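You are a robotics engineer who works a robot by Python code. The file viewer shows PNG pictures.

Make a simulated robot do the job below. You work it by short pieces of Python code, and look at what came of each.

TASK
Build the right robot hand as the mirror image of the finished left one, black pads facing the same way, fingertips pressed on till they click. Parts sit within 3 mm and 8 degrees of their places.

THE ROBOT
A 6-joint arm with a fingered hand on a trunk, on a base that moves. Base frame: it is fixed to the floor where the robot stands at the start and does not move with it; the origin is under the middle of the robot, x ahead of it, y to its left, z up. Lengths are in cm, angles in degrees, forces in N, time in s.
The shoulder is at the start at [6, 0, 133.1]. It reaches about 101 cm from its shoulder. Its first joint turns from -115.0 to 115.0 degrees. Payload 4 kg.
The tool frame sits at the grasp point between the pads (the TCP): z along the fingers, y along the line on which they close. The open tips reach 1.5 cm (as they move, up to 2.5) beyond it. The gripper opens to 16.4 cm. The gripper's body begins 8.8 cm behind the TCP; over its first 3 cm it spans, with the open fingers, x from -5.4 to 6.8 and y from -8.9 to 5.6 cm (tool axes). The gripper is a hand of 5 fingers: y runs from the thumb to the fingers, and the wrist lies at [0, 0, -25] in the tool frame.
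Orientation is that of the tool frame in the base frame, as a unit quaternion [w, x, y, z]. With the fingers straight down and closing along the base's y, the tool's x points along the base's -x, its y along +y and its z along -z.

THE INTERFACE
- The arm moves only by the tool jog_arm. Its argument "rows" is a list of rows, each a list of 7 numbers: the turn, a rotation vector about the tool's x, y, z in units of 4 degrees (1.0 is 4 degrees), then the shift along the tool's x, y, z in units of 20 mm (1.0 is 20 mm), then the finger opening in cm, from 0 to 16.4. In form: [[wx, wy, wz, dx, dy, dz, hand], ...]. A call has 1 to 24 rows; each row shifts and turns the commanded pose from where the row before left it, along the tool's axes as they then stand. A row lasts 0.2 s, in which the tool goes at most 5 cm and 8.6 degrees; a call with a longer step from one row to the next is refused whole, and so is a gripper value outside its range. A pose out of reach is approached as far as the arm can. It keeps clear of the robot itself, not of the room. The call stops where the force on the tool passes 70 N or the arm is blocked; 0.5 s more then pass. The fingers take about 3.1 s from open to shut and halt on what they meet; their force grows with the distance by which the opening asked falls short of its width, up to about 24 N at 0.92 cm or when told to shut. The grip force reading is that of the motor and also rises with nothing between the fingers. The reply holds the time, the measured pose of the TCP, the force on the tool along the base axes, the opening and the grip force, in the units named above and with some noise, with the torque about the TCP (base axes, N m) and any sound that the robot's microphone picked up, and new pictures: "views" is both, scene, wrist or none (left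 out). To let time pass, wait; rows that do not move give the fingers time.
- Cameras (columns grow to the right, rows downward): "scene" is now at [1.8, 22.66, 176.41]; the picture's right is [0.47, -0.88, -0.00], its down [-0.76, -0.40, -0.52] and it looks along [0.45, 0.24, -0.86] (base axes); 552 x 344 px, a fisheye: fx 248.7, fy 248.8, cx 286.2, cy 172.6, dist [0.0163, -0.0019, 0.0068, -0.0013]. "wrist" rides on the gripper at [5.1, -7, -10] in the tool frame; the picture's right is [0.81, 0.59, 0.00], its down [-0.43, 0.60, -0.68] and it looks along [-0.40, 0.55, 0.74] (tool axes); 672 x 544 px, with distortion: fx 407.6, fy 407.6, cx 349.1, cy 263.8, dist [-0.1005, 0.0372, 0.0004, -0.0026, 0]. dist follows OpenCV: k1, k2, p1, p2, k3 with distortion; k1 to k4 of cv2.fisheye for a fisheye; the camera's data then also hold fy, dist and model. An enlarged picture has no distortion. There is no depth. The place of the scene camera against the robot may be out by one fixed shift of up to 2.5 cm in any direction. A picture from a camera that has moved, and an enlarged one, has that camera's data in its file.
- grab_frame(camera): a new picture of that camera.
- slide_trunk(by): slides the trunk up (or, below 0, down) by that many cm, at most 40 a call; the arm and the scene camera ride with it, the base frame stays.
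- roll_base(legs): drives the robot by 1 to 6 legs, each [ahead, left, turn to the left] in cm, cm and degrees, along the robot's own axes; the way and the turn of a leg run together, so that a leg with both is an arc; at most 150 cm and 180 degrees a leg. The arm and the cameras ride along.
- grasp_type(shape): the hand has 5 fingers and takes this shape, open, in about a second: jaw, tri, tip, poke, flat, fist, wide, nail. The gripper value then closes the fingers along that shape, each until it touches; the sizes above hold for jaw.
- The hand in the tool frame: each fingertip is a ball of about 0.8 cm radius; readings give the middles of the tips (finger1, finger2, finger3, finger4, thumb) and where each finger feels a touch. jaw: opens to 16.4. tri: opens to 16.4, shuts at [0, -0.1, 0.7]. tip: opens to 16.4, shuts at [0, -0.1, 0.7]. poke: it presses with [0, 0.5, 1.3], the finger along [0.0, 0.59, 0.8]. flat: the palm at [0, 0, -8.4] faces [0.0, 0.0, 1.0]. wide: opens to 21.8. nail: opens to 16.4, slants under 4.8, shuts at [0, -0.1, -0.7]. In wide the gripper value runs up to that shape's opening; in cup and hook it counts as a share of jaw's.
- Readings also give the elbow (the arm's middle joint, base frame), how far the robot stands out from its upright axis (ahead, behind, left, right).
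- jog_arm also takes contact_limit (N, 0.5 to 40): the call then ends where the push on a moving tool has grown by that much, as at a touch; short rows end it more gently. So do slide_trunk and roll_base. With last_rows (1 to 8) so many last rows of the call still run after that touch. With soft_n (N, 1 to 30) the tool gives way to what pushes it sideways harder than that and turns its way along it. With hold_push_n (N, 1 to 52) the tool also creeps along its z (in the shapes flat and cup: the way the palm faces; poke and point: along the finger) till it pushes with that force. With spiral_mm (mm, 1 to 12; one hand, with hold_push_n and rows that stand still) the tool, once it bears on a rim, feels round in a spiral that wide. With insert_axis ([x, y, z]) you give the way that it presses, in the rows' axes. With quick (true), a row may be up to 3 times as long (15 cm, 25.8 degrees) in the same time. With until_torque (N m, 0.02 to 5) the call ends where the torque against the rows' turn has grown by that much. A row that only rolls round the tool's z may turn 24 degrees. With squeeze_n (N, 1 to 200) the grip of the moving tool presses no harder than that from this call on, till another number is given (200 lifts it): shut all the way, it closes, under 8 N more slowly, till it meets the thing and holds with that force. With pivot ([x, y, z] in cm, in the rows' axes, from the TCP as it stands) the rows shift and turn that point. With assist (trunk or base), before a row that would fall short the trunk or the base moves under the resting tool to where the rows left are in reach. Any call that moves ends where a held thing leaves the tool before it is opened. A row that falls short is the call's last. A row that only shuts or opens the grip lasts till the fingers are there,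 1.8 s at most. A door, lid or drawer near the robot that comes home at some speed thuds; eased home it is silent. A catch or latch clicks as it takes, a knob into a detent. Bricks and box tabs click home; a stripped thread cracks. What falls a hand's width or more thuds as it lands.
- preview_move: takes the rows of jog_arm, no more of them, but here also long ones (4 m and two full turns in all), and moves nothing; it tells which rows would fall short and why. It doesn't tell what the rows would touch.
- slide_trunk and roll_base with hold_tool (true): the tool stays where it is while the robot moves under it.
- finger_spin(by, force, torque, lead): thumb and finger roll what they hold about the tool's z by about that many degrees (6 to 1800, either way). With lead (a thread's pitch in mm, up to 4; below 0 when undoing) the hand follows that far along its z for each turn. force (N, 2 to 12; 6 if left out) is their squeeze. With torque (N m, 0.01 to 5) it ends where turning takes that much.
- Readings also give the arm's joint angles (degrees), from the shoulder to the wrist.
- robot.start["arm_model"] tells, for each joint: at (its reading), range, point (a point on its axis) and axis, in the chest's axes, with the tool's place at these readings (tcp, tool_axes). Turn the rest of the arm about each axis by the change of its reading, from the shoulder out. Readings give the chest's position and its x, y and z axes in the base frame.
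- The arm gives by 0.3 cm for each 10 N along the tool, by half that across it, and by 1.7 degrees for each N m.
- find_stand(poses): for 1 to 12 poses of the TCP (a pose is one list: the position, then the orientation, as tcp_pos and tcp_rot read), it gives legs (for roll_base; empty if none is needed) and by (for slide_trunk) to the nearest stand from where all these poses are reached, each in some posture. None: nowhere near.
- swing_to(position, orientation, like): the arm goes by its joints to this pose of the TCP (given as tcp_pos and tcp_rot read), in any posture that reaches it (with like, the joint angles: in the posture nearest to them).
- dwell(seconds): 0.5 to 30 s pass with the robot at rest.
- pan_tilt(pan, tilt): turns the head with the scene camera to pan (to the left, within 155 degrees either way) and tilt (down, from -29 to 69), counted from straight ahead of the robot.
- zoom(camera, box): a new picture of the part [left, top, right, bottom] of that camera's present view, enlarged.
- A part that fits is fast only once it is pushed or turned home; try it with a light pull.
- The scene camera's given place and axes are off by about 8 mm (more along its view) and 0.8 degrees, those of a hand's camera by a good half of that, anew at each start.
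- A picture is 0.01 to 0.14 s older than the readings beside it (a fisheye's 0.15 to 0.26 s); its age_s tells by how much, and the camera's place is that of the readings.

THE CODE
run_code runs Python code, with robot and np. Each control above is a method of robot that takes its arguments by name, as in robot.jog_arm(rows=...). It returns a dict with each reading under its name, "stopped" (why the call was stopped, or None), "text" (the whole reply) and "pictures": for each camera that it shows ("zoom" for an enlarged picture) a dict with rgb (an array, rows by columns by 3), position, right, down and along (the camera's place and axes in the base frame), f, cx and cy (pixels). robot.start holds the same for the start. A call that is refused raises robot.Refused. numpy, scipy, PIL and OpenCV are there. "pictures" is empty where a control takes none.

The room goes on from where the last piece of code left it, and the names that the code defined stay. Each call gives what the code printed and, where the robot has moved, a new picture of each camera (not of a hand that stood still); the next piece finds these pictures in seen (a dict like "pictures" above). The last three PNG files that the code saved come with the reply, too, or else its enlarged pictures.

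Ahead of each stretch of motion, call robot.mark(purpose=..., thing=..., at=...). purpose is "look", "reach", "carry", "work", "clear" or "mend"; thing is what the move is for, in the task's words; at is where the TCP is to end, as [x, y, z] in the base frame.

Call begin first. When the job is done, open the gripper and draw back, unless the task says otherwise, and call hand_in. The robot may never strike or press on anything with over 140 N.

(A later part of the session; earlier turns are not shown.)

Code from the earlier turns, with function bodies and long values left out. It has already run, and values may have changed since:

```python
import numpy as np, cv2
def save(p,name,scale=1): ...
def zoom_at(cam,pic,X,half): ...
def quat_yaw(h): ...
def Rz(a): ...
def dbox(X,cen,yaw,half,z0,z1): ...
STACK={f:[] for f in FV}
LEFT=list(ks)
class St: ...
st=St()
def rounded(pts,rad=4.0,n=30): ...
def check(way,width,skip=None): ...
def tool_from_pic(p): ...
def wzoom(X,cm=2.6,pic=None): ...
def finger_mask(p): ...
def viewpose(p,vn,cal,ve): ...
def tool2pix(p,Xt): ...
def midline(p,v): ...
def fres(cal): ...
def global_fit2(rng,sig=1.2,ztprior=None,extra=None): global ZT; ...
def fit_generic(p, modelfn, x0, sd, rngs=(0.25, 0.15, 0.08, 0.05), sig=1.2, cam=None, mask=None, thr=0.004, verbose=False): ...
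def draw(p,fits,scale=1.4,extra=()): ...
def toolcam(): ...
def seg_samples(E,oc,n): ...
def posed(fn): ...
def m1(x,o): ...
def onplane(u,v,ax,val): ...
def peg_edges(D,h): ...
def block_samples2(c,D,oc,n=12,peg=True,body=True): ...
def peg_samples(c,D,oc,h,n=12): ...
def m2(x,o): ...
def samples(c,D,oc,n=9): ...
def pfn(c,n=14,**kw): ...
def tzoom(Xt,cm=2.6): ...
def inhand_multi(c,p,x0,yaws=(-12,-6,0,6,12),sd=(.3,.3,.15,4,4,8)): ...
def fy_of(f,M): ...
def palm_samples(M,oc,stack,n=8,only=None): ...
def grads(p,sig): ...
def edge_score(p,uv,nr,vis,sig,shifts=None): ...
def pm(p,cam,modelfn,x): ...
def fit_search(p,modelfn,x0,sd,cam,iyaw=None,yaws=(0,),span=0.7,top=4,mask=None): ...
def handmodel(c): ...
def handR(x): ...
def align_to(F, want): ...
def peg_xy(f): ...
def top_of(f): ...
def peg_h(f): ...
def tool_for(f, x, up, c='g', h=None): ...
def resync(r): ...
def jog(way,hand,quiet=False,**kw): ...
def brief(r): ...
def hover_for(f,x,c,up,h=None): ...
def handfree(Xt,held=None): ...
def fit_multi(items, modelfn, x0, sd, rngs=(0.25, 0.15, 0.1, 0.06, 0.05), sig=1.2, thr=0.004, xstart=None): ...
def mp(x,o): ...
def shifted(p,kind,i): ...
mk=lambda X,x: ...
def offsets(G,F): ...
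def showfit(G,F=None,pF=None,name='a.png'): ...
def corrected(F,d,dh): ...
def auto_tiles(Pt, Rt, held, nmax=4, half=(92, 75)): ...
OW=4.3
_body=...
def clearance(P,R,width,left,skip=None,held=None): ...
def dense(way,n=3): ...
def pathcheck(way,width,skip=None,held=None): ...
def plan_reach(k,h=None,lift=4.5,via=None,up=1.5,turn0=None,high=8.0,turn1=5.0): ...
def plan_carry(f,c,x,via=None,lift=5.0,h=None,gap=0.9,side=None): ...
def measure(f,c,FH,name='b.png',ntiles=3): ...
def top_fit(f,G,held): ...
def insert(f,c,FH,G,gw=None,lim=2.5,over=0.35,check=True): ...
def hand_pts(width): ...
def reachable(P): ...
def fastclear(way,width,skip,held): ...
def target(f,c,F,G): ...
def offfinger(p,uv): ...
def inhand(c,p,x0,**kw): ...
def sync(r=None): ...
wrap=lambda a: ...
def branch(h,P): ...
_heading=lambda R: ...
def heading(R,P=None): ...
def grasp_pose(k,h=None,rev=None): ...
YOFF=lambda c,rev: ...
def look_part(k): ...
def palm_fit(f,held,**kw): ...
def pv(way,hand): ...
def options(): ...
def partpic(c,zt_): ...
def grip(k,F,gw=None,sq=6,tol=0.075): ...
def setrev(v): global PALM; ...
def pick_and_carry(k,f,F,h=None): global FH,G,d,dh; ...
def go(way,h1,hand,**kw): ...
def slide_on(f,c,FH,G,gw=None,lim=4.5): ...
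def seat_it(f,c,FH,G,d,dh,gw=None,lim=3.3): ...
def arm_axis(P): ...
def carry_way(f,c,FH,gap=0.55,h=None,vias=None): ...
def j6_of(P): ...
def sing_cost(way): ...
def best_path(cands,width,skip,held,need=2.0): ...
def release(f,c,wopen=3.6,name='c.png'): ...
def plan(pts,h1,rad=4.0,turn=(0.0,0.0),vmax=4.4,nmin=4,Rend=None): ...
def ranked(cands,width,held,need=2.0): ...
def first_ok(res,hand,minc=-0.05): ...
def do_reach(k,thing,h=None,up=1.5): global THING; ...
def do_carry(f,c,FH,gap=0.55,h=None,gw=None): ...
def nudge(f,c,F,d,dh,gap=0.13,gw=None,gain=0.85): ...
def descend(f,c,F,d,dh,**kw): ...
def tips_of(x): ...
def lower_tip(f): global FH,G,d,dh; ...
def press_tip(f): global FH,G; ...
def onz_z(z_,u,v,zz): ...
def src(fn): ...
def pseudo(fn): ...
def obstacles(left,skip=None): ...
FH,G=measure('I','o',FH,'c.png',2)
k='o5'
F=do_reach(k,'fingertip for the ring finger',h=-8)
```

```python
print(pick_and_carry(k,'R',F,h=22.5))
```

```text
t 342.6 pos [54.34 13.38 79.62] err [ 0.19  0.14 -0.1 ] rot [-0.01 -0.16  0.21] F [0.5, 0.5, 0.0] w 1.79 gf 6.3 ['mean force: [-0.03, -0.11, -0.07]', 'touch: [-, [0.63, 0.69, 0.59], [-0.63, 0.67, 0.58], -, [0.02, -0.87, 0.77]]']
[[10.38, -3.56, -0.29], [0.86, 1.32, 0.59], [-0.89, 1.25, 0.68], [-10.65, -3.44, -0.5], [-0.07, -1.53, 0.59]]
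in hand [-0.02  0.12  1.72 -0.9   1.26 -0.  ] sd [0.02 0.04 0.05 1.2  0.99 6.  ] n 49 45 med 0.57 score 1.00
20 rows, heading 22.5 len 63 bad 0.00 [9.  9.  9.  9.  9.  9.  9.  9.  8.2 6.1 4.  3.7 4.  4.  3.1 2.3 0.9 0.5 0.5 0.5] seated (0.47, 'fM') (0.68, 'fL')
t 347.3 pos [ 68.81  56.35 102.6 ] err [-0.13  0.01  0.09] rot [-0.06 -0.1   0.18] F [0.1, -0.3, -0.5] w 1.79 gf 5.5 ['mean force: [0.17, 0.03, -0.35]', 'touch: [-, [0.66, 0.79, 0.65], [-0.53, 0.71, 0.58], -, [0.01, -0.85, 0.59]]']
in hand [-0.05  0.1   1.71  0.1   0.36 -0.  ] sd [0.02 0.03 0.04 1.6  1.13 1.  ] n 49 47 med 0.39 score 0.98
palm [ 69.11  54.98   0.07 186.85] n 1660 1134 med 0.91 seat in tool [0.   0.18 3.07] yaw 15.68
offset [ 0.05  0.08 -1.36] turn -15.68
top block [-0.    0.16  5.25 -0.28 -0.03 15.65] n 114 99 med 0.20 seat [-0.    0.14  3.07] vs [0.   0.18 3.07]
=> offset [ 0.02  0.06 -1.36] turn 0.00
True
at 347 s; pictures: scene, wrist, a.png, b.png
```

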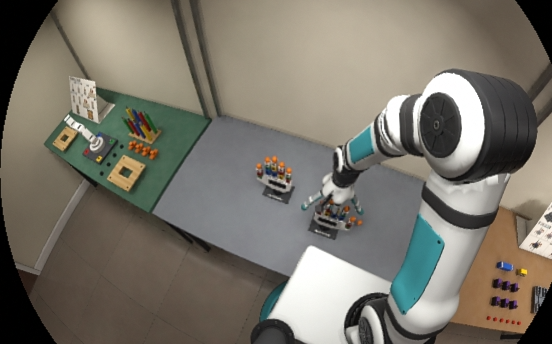

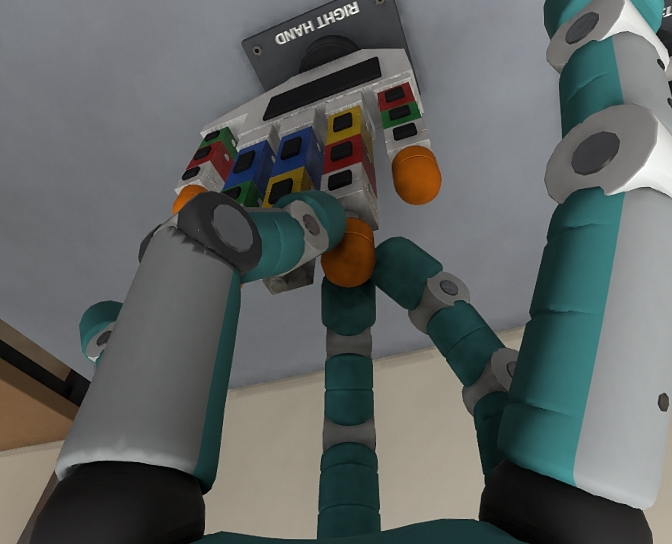

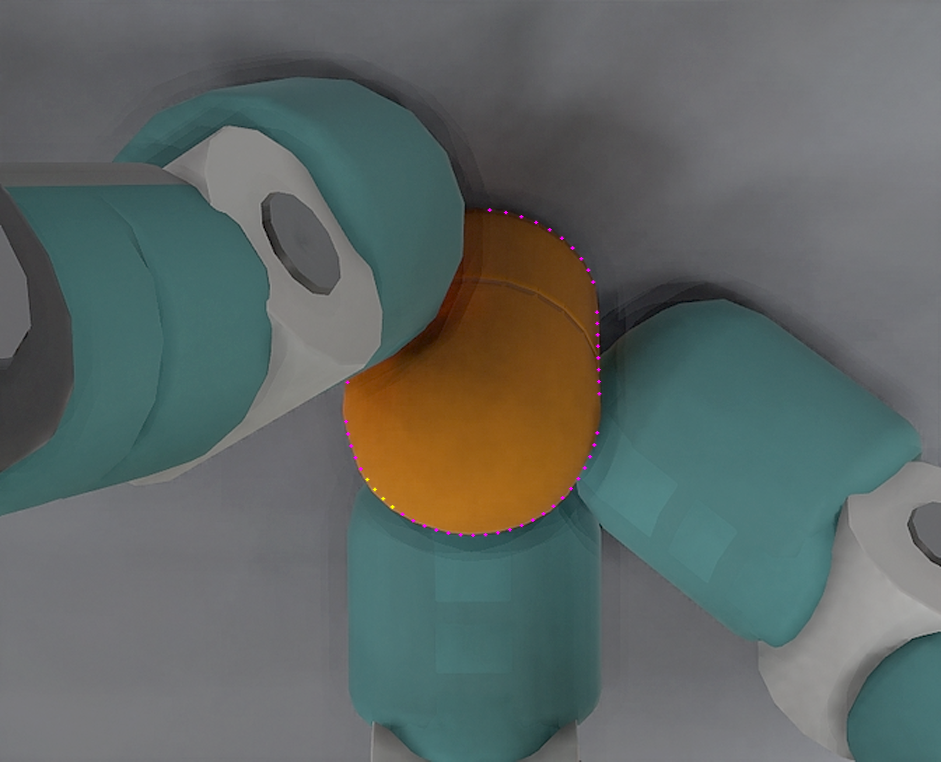

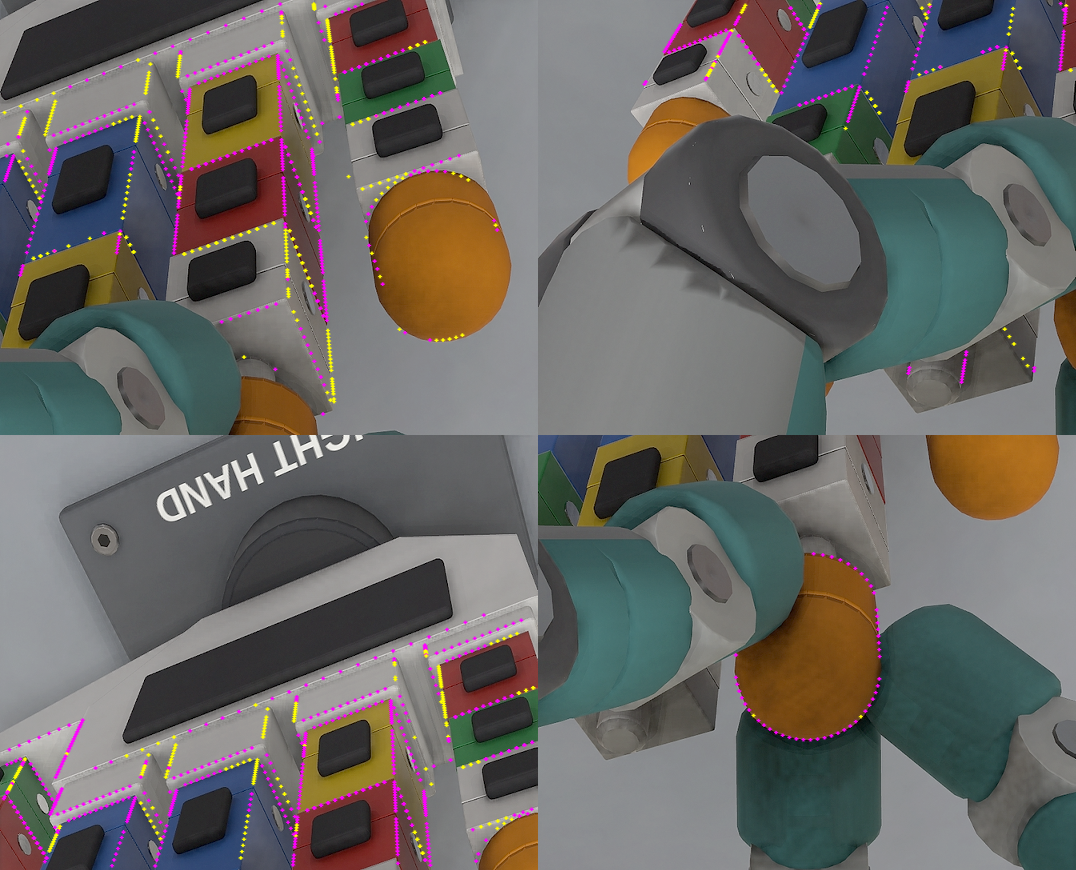

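```python
r,Ps=lower_tip('R')
dd,_=offsets(G,FH); print(dd)
if r['stopped'] and np.hypot(dd[0],dd[1])<0.13 and 0.4<-dd[2]<0.72:
    r=press_tip('R')
    FH,G=measure('R','o',FH,'c.png',2)
```

```text
t 349.2 pos [ 68.78  56.43 101.66] err [-0.16  0.06  0.26] rot [-0.06 -0.1   0.18] F [-0.1, 0.0, -0.8] w 1.8 gf 5.4 ['touch: [-, [0.6, 0.84, 0.67], [-0.6, 0.77, 0.46], -, [-0.04, -0.89, 0.61]]', "stopped in row 7: the force on the tool changed by as much as was asked; the commanded pose now lies on the row's line, as far along as the tool got"]
over seat (commanded) 0.25
in hand [-0.07  0.16  1.69 -0.39  1.1  -0.  ] sd [0.02 0.03 0.04 1.64 1.19 1.  ] n 50 49 med 0.61 score 1.00
palm [ 69.15  55.04   0.17 187.15] n 813 524 med 1.00 seat in tool [0.03 0.12 2.13] yaw 15.40
offset [-0.08  0.07 -0.44] turn -15.40
[-0.08  0.07 -0.44]
t 352.7 pos [ 69.    56.39 101.07] err [0.17 0.   0.68] rot [ 0.03 -0.16  0.18] F [-0.8, 0.4, 2.5] w 1.72 gf 20.1 ['touch: [-, [0.65, 0.69, 0.55], [-0.6, 0.63, 0.44], -, [0.04, -1.0, 0.54]]', 'heard: snap', "stopped in row 15: the force on the tool changed by as much as was asked; the commanded pose now lies on the row's line, as far along as the tool got"]
['heard: snap']
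in hand [-0.1   0.18  1.67 -1.43  1.35 -0.  ] sd [0.02 0.03 0.04 1.64 1.19 1.  ] n 48 48 med 0.50 score 1.00
palm [ 69.3   55.06   0.08 186.83] n 895 592 med 0.98 seat in tool [0.02 0.06 1.54] yaw 15.70
offset [-0.15  0.07  0.14] turn -15.70
at 353 s; pictures: scene, wrist, c.png
```

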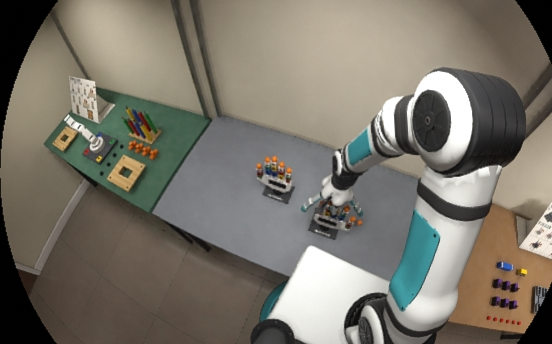

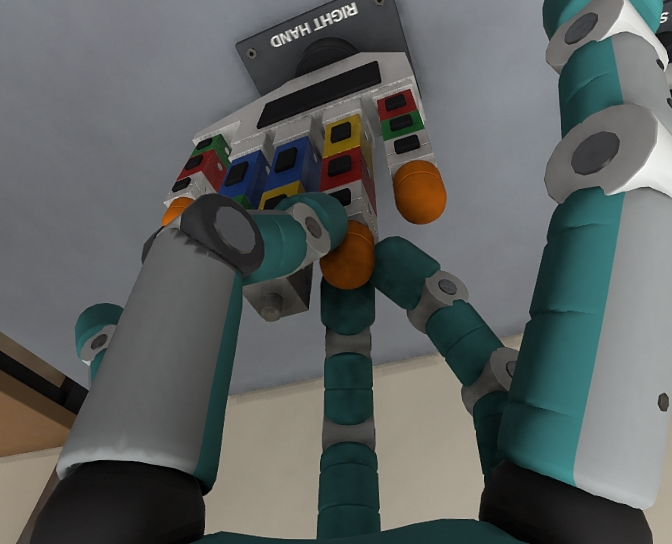

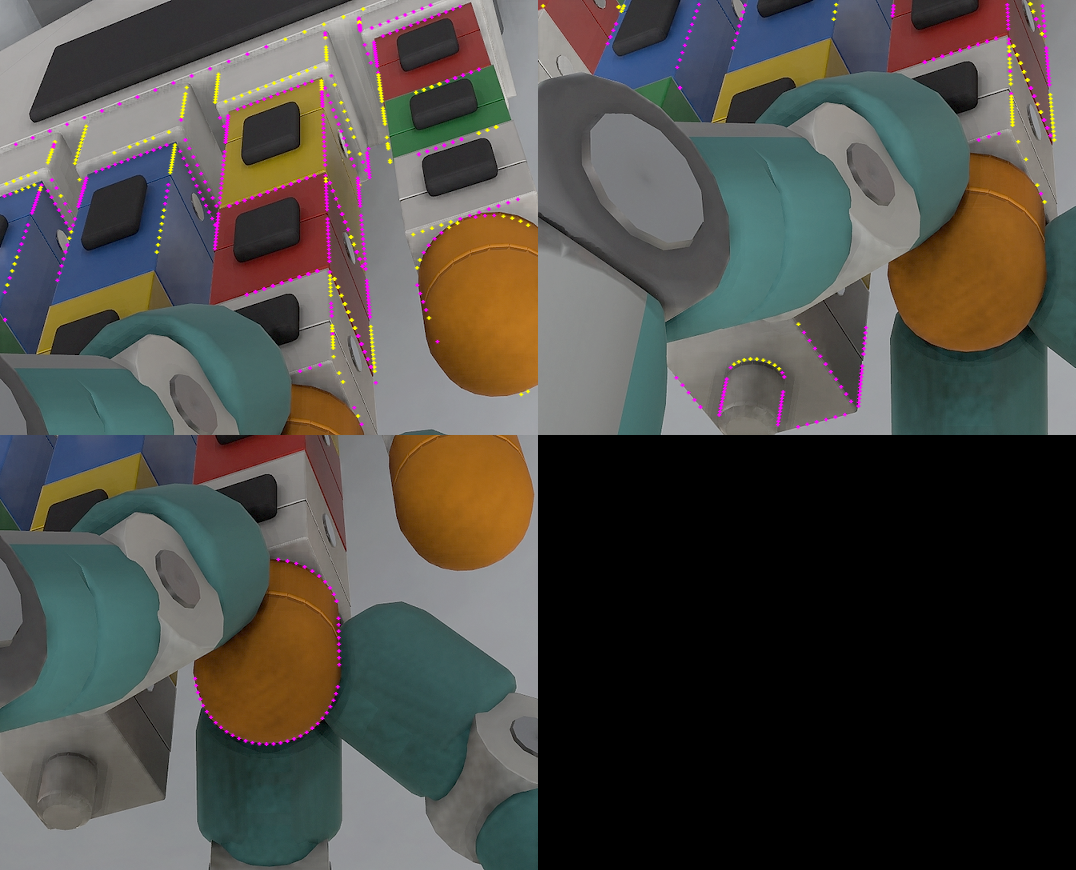

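```python
sync()
release('R','o',wopen=3.4)
sync(); print(st.P, st.h, STACK)
k='o2'
for h_ in list(range(-90,-50,5))+list(range(55,100,5))+list(range(125,175,10)):
    Pg,hh=grasp_pose(k,h_); R_=quat_yaw(hh)
    print(h_,[clearance(Pg+[0,0,z_],R_,OW,LEFT,k) for z_ in (0,3,7,12,18)], 'cam',(Pg+R_@np.array([5.1,-7,-10])).round(1))
print(_body.round(1) if len(_body)<80 else _body.shape)
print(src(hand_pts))
```

```text
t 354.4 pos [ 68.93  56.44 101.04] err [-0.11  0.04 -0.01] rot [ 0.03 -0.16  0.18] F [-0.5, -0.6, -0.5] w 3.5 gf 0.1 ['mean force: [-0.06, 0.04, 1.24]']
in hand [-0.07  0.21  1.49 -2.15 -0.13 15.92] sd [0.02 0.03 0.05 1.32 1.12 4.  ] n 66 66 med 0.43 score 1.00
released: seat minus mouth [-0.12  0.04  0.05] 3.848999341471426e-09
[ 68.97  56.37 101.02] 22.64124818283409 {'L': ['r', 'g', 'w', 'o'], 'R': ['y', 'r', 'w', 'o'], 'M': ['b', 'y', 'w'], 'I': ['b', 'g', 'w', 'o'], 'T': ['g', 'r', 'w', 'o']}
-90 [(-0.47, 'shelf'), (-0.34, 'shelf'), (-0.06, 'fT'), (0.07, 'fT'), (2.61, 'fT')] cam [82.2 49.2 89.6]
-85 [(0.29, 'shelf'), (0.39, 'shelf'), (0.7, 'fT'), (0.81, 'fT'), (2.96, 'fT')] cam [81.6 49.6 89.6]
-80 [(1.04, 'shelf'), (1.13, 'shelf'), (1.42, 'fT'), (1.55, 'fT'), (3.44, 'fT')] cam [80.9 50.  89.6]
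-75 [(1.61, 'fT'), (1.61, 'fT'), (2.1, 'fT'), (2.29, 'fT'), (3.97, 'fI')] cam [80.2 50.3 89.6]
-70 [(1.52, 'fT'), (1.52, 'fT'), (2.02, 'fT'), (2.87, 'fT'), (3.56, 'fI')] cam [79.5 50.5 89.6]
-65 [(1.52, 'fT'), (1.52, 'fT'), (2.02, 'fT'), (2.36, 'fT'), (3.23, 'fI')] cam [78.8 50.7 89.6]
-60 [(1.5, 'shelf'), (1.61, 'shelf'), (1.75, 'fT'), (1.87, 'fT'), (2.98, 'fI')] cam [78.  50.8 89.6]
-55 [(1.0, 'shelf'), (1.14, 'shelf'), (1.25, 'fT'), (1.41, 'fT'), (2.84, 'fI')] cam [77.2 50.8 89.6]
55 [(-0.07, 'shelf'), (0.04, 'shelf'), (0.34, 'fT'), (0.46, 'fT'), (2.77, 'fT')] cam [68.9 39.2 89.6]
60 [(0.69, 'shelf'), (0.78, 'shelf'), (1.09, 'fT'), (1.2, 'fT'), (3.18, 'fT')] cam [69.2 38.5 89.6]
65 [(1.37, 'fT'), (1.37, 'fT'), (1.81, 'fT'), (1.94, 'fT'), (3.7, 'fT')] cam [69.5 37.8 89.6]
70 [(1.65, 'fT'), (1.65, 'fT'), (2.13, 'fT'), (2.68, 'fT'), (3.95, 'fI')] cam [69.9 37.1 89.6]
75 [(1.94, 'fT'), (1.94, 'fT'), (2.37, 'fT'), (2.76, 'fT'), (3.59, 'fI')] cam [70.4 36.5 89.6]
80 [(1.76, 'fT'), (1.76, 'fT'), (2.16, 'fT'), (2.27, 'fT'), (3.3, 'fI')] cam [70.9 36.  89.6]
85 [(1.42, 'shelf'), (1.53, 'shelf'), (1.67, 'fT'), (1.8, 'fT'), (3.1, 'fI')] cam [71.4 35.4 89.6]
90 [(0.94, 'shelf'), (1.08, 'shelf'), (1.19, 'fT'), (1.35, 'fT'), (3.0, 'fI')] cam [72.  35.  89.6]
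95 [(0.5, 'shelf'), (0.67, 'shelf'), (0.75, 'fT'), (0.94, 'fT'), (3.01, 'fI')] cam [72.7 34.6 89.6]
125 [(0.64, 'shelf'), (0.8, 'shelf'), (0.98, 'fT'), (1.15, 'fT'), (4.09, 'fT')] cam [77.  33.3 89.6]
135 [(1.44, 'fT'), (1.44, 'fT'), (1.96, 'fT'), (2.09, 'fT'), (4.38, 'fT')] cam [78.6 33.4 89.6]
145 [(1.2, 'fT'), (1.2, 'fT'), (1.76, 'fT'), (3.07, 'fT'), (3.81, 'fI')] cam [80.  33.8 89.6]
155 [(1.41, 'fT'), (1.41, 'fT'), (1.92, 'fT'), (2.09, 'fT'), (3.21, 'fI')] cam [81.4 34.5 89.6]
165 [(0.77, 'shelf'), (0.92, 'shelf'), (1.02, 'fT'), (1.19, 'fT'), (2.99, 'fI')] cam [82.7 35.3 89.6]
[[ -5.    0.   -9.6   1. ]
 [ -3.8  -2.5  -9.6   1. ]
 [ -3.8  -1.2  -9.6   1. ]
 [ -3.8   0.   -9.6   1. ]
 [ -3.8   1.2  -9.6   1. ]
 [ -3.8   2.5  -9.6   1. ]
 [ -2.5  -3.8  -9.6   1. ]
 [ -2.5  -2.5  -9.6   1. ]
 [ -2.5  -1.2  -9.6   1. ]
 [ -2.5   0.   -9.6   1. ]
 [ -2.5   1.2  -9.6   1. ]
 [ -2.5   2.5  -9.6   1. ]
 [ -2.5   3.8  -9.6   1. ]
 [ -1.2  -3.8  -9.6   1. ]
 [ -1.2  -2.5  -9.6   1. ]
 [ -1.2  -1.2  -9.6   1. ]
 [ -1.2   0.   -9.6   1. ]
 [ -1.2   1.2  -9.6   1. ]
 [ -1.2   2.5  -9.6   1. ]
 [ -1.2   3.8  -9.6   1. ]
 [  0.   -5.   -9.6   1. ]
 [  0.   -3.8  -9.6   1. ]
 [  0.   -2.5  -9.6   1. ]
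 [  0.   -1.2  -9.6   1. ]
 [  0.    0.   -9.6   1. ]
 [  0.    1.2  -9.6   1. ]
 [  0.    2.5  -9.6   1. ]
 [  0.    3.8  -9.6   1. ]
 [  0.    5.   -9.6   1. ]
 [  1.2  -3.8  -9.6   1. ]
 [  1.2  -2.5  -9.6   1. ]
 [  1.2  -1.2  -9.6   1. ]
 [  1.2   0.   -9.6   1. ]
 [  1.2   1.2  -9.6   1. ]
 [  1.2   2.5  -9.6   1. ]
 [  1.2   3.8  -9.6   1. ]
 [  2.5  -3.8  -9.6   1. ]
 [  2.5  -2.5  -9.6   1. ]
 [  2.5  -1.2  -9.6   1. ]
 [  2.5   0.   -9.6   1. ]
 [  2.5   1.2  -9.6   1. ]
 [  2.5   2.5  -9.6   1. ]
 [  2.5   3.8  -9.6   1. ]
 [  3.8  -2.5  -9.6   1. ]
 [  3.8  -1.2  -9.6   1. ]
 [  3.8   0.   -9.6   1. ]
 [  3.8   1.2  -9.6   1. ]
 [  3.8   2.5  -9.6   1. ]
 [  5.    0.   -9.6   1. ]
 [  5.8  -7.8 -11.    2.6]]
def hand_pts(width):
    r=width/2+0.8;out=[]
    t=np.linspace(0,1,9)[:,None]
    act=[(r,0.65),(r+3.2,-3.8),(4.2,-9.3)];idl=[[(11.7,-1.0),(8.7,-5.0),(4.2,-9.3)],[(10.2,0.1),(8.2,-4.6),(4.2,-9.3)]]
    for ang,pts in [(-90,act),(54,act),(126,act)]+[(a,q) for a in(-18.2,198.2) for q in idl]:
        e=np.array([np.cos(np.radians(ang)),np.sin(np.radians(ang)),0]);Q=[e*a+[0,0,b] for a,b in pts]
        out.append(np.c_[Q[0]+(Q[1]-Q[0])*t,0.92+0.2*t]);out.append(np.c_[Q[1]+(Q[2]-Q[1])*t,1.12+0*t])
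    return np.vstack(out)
at 354 s; pictures: scene, wrist, c.png
```

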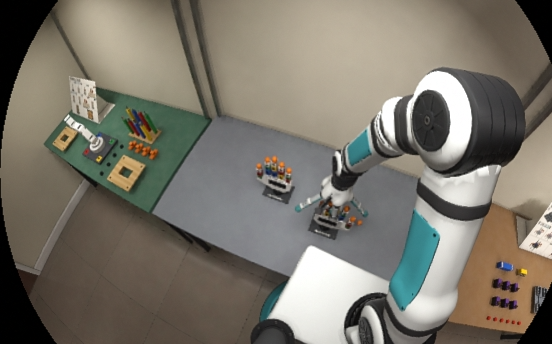

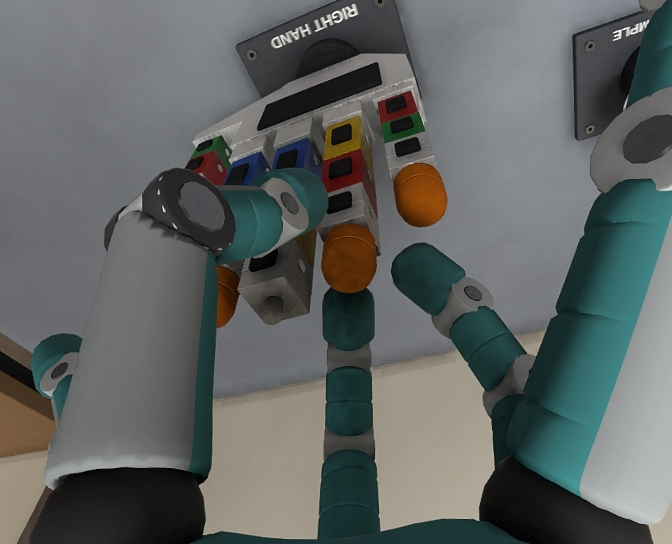

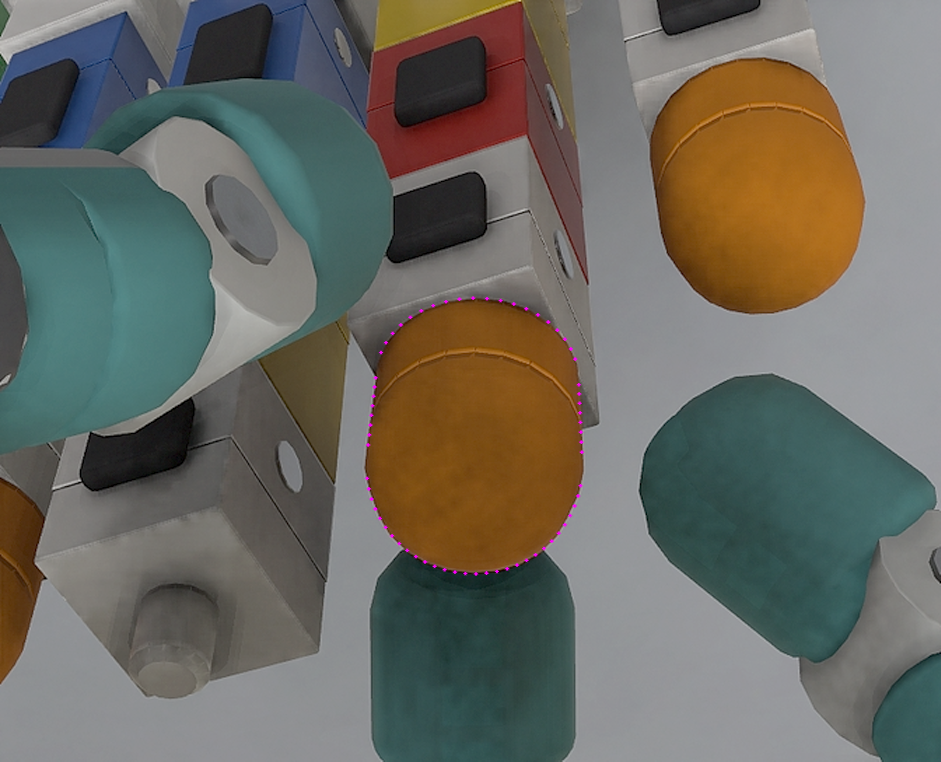

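```python
F=do_reach('o2','fingertip for the middle finger',h=75)
if F is not None: print(F['score'], st.last['fingertips'])
```

```text
13 rows, heading 75.0 len 41 bad 0.00 [0.6 2.2 2.3 3.1 4.4 4.3 3.6 2.6 2.5 1.8 1.2 0.6 0.6] at grasp (1.94, 'fT')
t 357.2 pos [76.95 42.05 81.05] err [-0.16  0.07 -0.09] rot [-0.07  0.36  0.3 ] F [0.0, 0.6, -0.1] w 4.42 gf 0.0 []
in hand [-0.05  0.18  3.33 -0.01 -0.02 -0.  ] sd [0.02 0.02 0.04 0.29 0.28 4.  ] n 66 64 med 0.29 score 1.00
1.0 [[11.17, -3.68, -1.08], [1.67, 2.46, 0.61], [-1.82, 2.41, 0.58], [-11.22, -3.56, -1.0], [-0.06, -2.94, 0.6]]
at 357 s; pictures: scene, wrist, a.png
```

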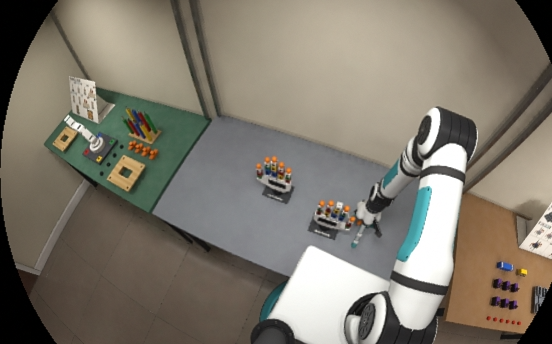

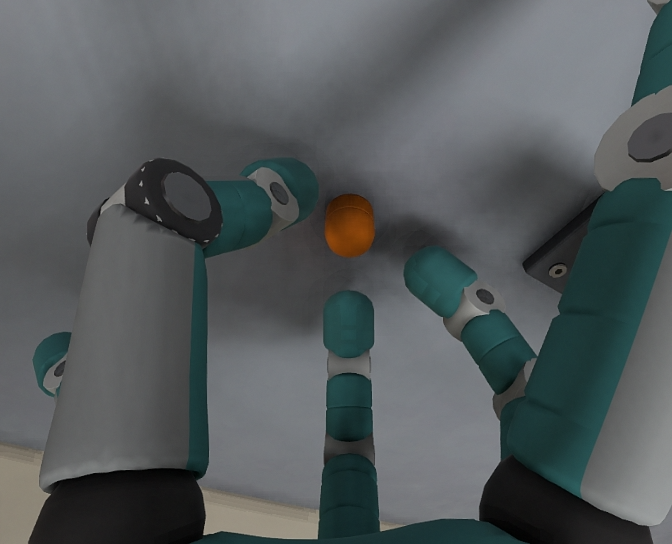

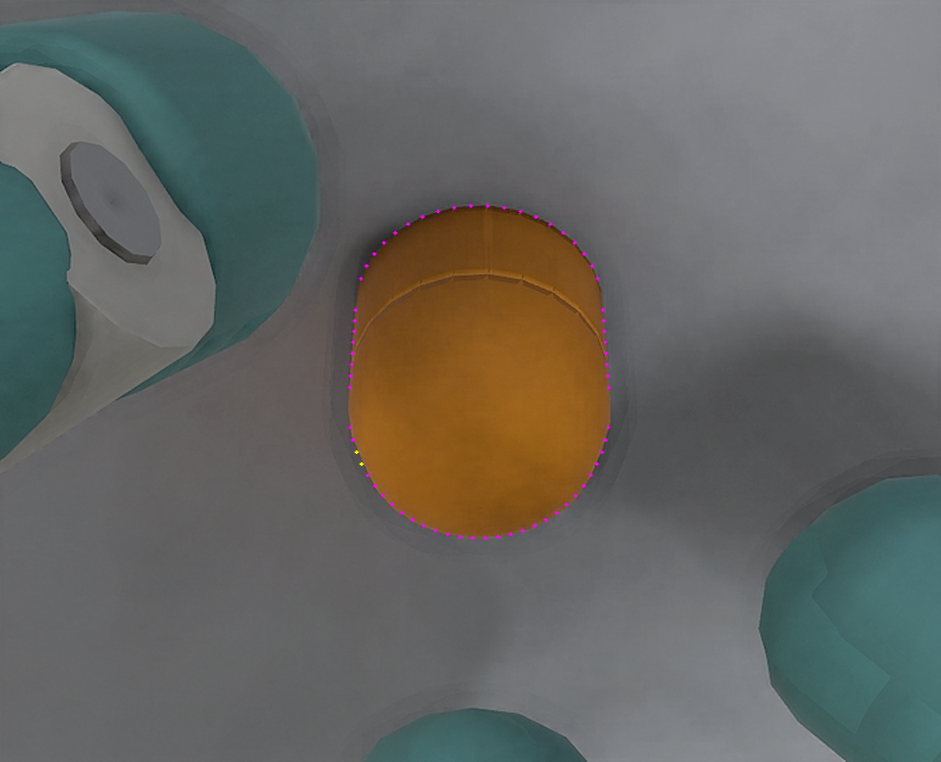

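```python
k='o2'
print(pick_and_carry(k,'M',F,h=15))
```

```text
t 360.0 pos [77.11 42.18 79.71] err [-0.07  0.13  0.15] rot [-0.2   0.26  0.3 ] F [-0.2, -0.2, -0.2] w 1.8 gf 5.9 ['mean force: [0.04, 0.13, -0.09]', 'touch: [-, [0.56, 0.75, 0.7], [-0.61, 0.66, 0.68], -, [0.02, -0.97, 0.59]]']
[[10.1, -3.28, -0.08], [0.94, 1.24, 0.57], [-0.86, 1.23, 0.6], [-9.84, -3.17, 0.12], [-0.04, -1.62, 0.65]]
in hand [-0.04 -0.02  1.69  0.07  0.7   0.  ] sd [0.02 0.04 0.05 1.16 0.95 6.  ] n 50 46 med 0.34 score 0.99
14 rows, heading 15.0 len 39 bad 0.00 [2.  2.  2.3 2.1 2.2 2.8 4.1 4.7 4.1 3.1 1.6 0.6 0.6 0.6] seated (0.43, 'fR') (0.58, 'fR')
t 362.9 pos [ 69.22  53.69 104.31] err [-0.17  0.05 -0.17] rot [-0.11  0.23  0.11] F [-0.1, 0.1, 0.8] w 1.86 gf 5.5 ['mean force: [-0.12, 0.16, -0.37]', 'touch: [-, [0.5, 0.71, 0.59], [-0.65, 0.76, 0.56], -, [0.08, -0.93, 0.59]]']
in hand [-0.03  0.01  1.67  1.11  1.85  0.  ] sd [0.02 0.03 0.04 1.67 1.19 1.  ] n 50 49 med 0.46 score 1.00
palm [ 69.16  54.96   0.16 186.72] n 1554 1139 med 0.85 seat in tool [0.06 0.1  2.75] yaw 8.10
offset [ 0.06  0.11 -1.08] turn -8.10
top block [ 0.03  0.13  4.93 -0.73 -0.21  8.28] n 105 102 med 0.28 seat [0.04 0.1  2.76] vs [0.06 0.1  2.75]
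=> offset [ 0.06  0.09 -1.08] turn 0.00
True
at 363 s; pictures: scene, wrist, a.png, b.png
```

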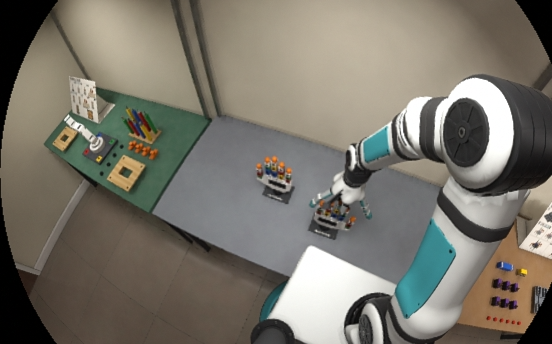

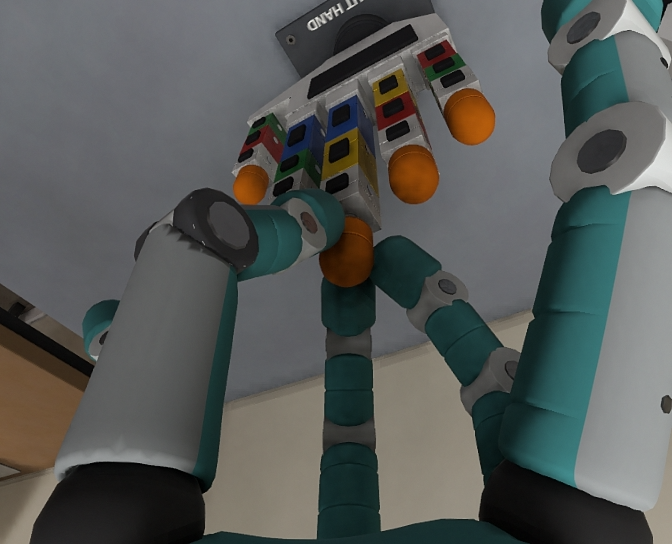

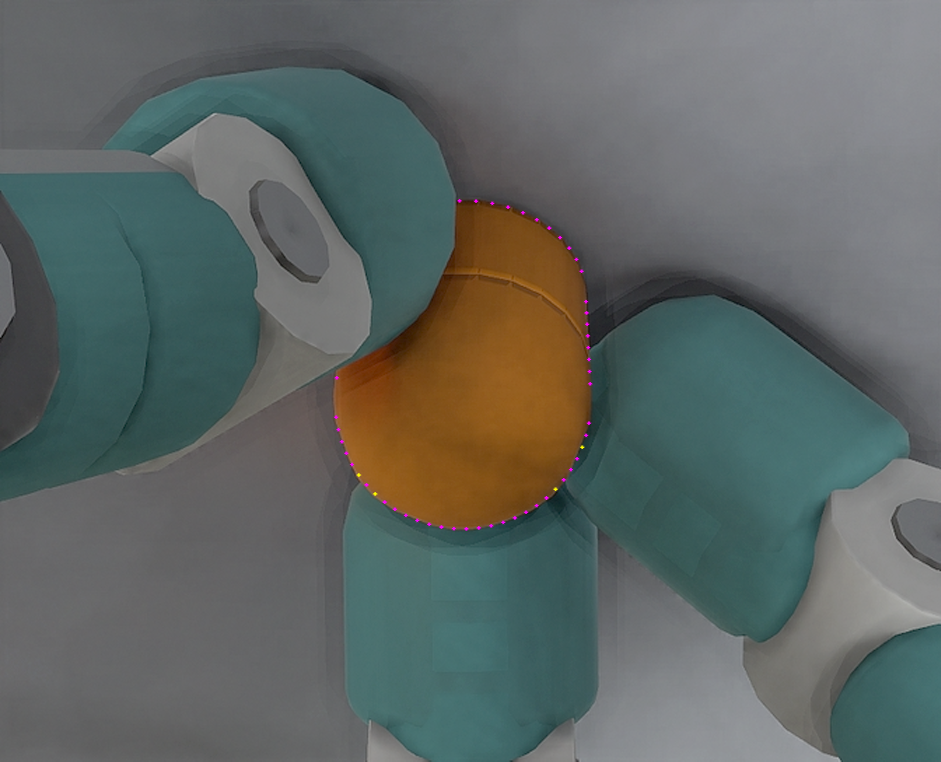

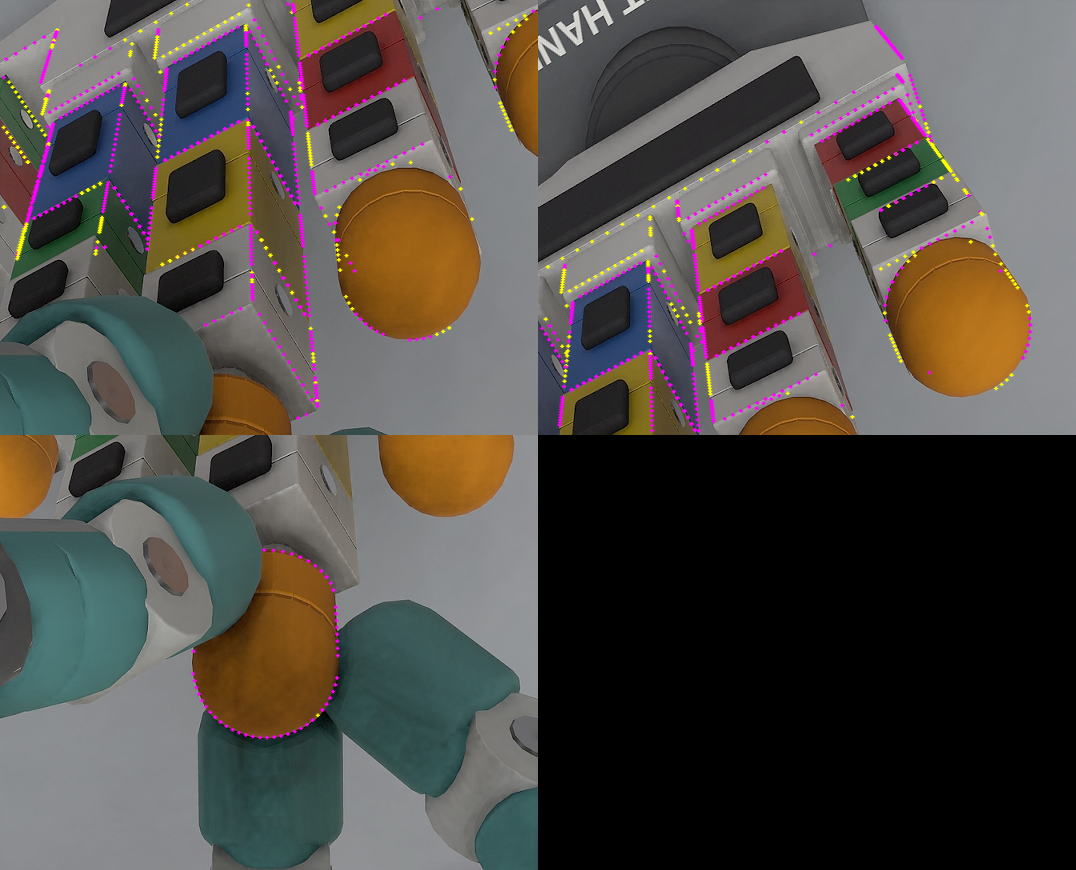

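```python
r,Ps=lower_tip('M')
dd,_=offsets(G,FH); print(dd)
if r['stopped'] and np.hypot(dd[0],dd[1])<0.13 and 0.38<-dd[2]<0.72:
    r=press_tip('M')
    FH,G=measure('M','o',FH,'c.png',2)
```

```text
t 363.6 pos [ 69.26  53.71 104.24] err [-0.19 -0.01 -0.1 ] rot [-0.11  0.23  0.11] F [-0.6, -0.3, 0.2] w 1.86 gf 6.5 ['mean force: [0.1, -0.05, 0.11]', 'touch: [-, [0.48, 0.72, 0.65], [-0.57, 0.7, 0.6], -, [-0.03, -0.95, 0.59]]']
in hand [-0.02 -0.01  1.66  1.53  2.02  0.  ] sd [0.02 0.03 0.04 1.67 1.2  1.  ] n 50 50 med 0.41 score 1.00
palm [ 69.25  55.03   0.26 186.73] n 1543 1098 med 0.89 seat in tool [ 0.05 -0.04  2.68] yaw 8.04
offset [-0.05  0.07 -1.02] turn -8.04
top block [ 0.03 -0.01  4.86 -0.65 -0.26  8.32] n 105 99 med 0.26 seat [ 0.04 -0.03  2.68] vs [ 0.05 -0.04  2.68]
=> offset [-0.04  0.05 -1.02] turn 0.00
t 365.6 pos [ 69.24  53.85 103.54] err [-0.16  0.09  0.12] rot [-0.11  0.23  0.11] F [0.1, 0.4, 0.8] w 1.88 gf 6.1 ['touch: [-, [0.58, 0.81, 0.67], [-0.61, 0.74, 0.63], -, [0.06, -1.08, 0.61]]', "stopped in row 8: the force on the tool changed by as much as was asked; the commanded pose now lies on the row's line, as far along as the tool got"]
over seat (commanded) 0.1
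in hand [-0.05  0.04  1.65  2.81  2.11  0.  ] sd [0.02 0.04 0.04 1.93 1.29 1.  ] n 49 41 med 0.59 score 0.99
palm [ 69.21  55.09   0.19 186.76] n 1509 1028 med 0.95 seat in tool [-0.06  0.08  2.15] yaw 8.15
offset [ 0.04 -0.   -0.49] turn -8.15
[ 0.04 -0.   -0.49]
t 369.4 pos [ 69.47  53.96 103.05] err [0.21 0.16 0.71] rot [ 0.2  -0.3  -0.05] F [0.5, -0.9, 3.0] w 1.79 gf 19.6 ['touch: [-, [0.59, 0.75, 0.73], [-0.59, 0.67, 0.45], -, [0.01, -0.95, 0.38]]', 'heard: snap', "stopped in row 15: the force on the tool changed by as much as was asked; the commanded pose now lies on the row's line, as far along as the tool got"]
['heard: snap']
in hand [-0.09  0.05  1.63  4.54  2.77  0.  ] sd [0.02 0.04 0.04 1.97 1.39 1.  ] n 49 44 med 0.60 score 0.98
palm [ 69.17  55.02   0.16 186.64] n 1517 977 med 1.13 seat in tool [-0.07 -0.1   1.54] yaw 8.19
offset [-0.15 -0.02  0.09] turn -8.19
at 369 s; pictures: scene, wrist, b.png, c.png
```

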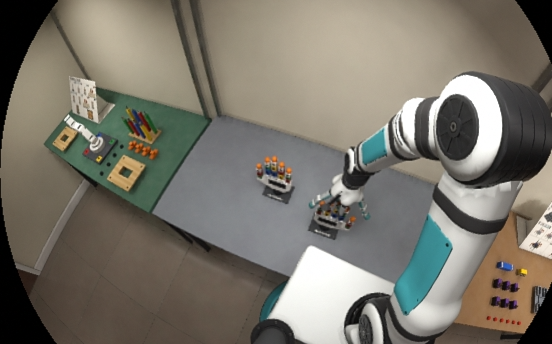

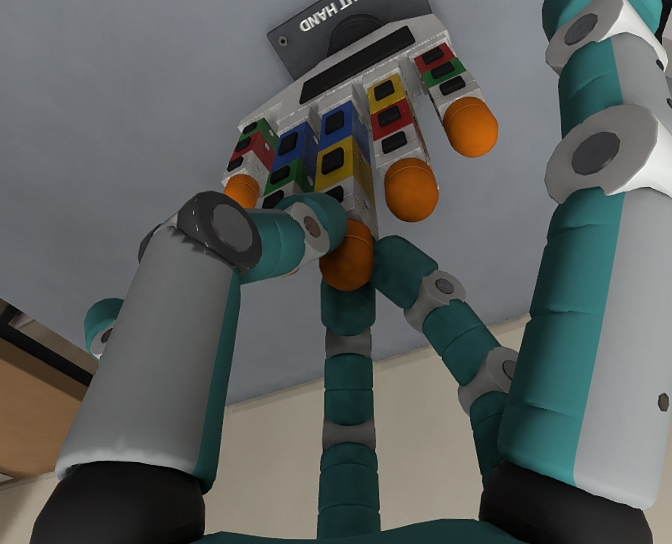

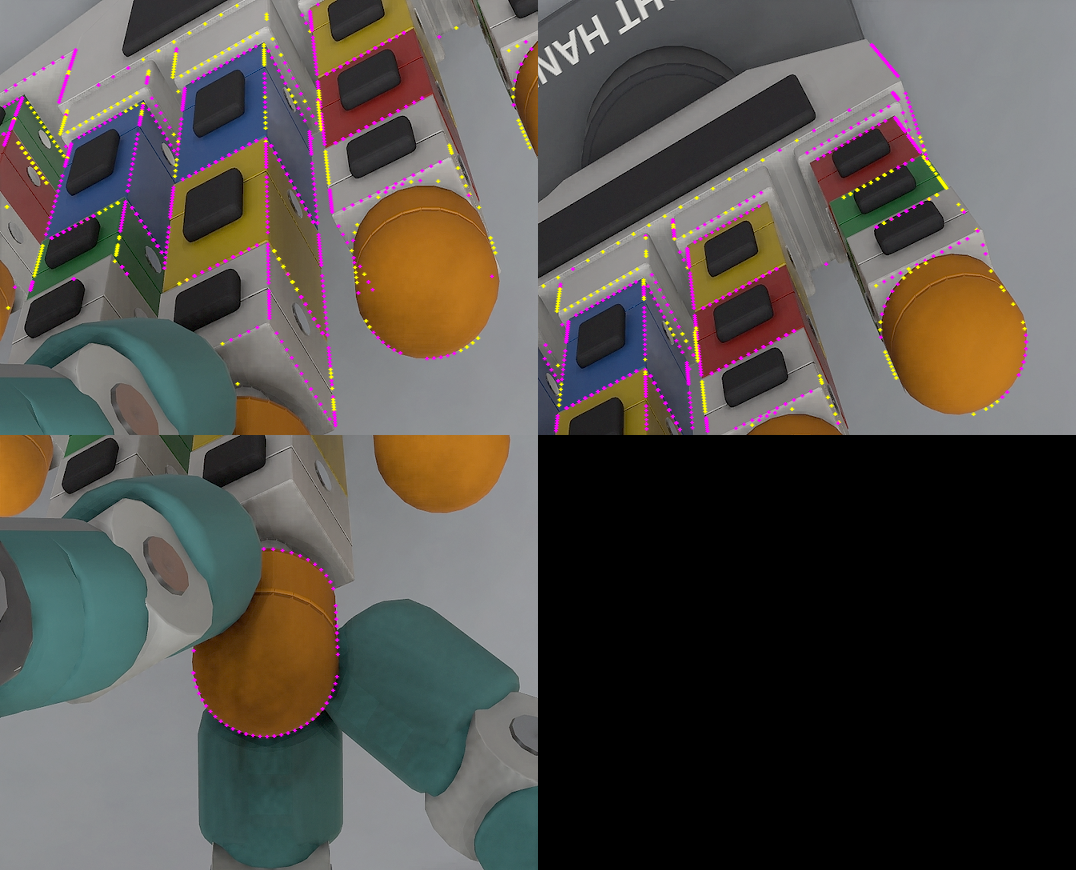

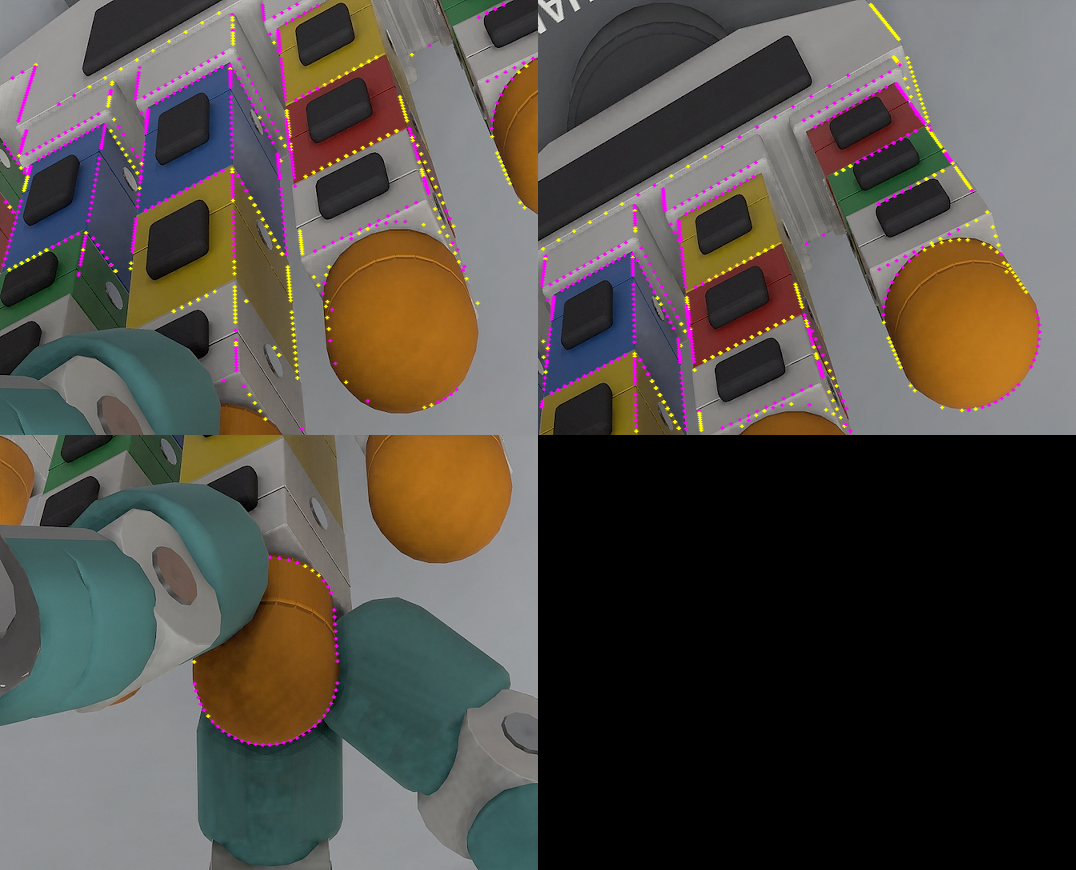

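```python
sync()
release('M','o',wopen=3.5)
sync(); print(st.P, st.h, STACK)
Pend=np.array([70.0,36.0,113.0])
way=plan([st.P+[0,0,8],Pend],60.0,rad=4.0,turn=(6,0)); way.append(way[-1])
hand=list(np.clip(3.5+np.maximum(0,np.arange(len(way))-2)*1.0,3.5,9))
print(len(way),[clearance(P_,R_,w_,LEFT)[0] for (P_,R_),w_ in zip(way,hand)],pv(way,9))
```

```text
t 370.9 pos [ 69.31  53.74 103.03] err [-0.13 -0.1  -0.05] rot [-0.2   0.3   0.11] F [-0.2, -0.7, -0.3] w 3.49 gf 0.0 ['mean force: [-0.04, -0.07, 0.97]']
in hand [-0.09  0.02  1.41  1.96  0.45  8.06] sd [0.02 0.03 0.05 1.44 1.17 4.  ] n 66 63 med 0.48 score 1.00
released: seat minus mouth [ 0.01 -0.04 -0.12] -8.364153814000019e-11
[ 69.35  53.72 103.03] 15.038254494932392 {'L': ['r', 'g', 'w', 'o'], 'R': ['y', 'r', 'w', 'o'], 'M': ['b', 'y', 'w', 'o'], 'I': ['b', 'g', 'w', 'o'], 'T': ['g', 'r', 'w', 'o']}
10 [0.46, 3.0, 5.91, 6.84, 7.97, 9.67, 11.5, 12.58, 13.04, 13.04] True
at 371 s; pictures: scene, wrist, c.png
```

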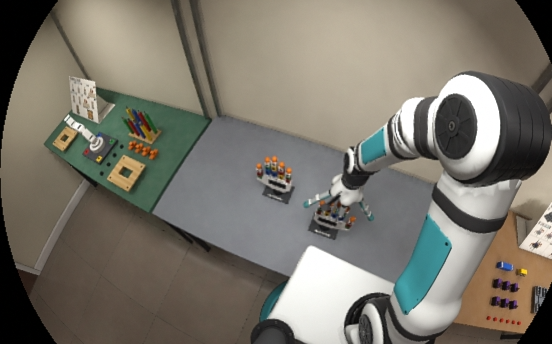

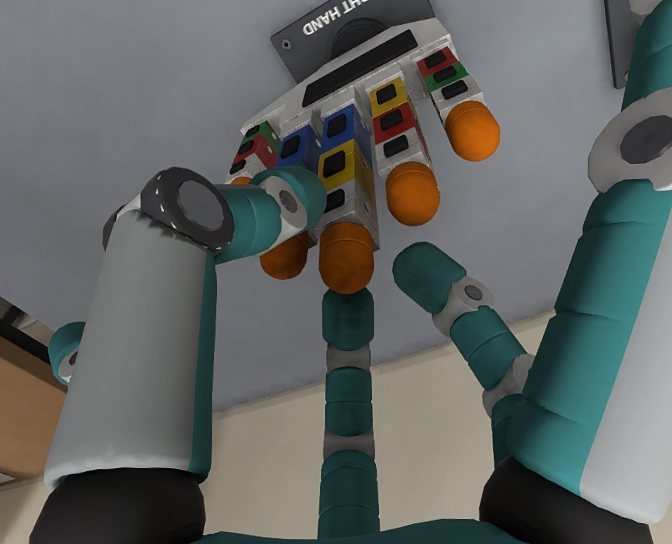

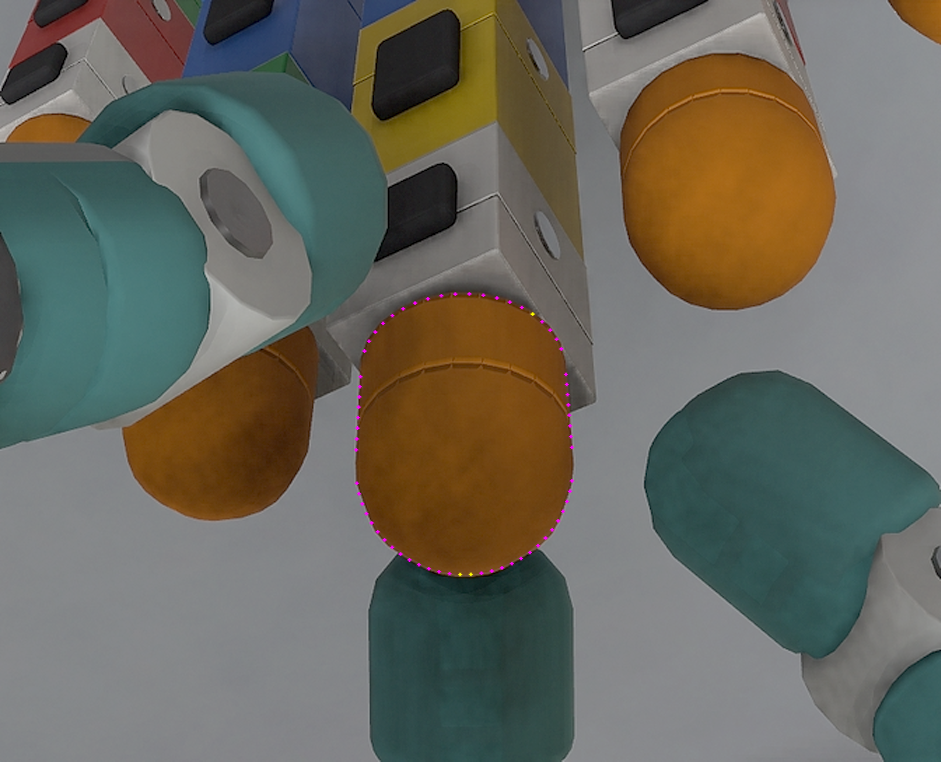

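```python
way=plan([st.P+[0,0,8],Pend],70.0,rad=4.0,turn=(6,0)); way.append(way[-1])
hand=list(np.clip(3.5+np.maximum(0,np.arange(len(way))-2)*1.0,3.5,10))
if pv(way,10):
    robot.mark(purpose='clear',thing='finished right hand',at=Pend.tolist())
    r=go(way,70.0,hand)
s_=robot.grab_frame(camera='scene')['pictures']['scene']
za=zoom_at('scene',s_,[69,54,92],22); zb=zoom_at('scene',s_,[74,82,92],22)
save(za['rgb'],'a.png'); save(zb['rgb'],'b.png')
```

```text
t 373.8 pos [ 69.87  36.13 112.95] err [-0.13  0.13 -0.05] rot [-0.02 -0.11 -0.04] F [0.0, -0.5, -0.3] w 9.79 gf 0.1 []
at 374 s; pictures: scene, wrist, a.png, b.png
```

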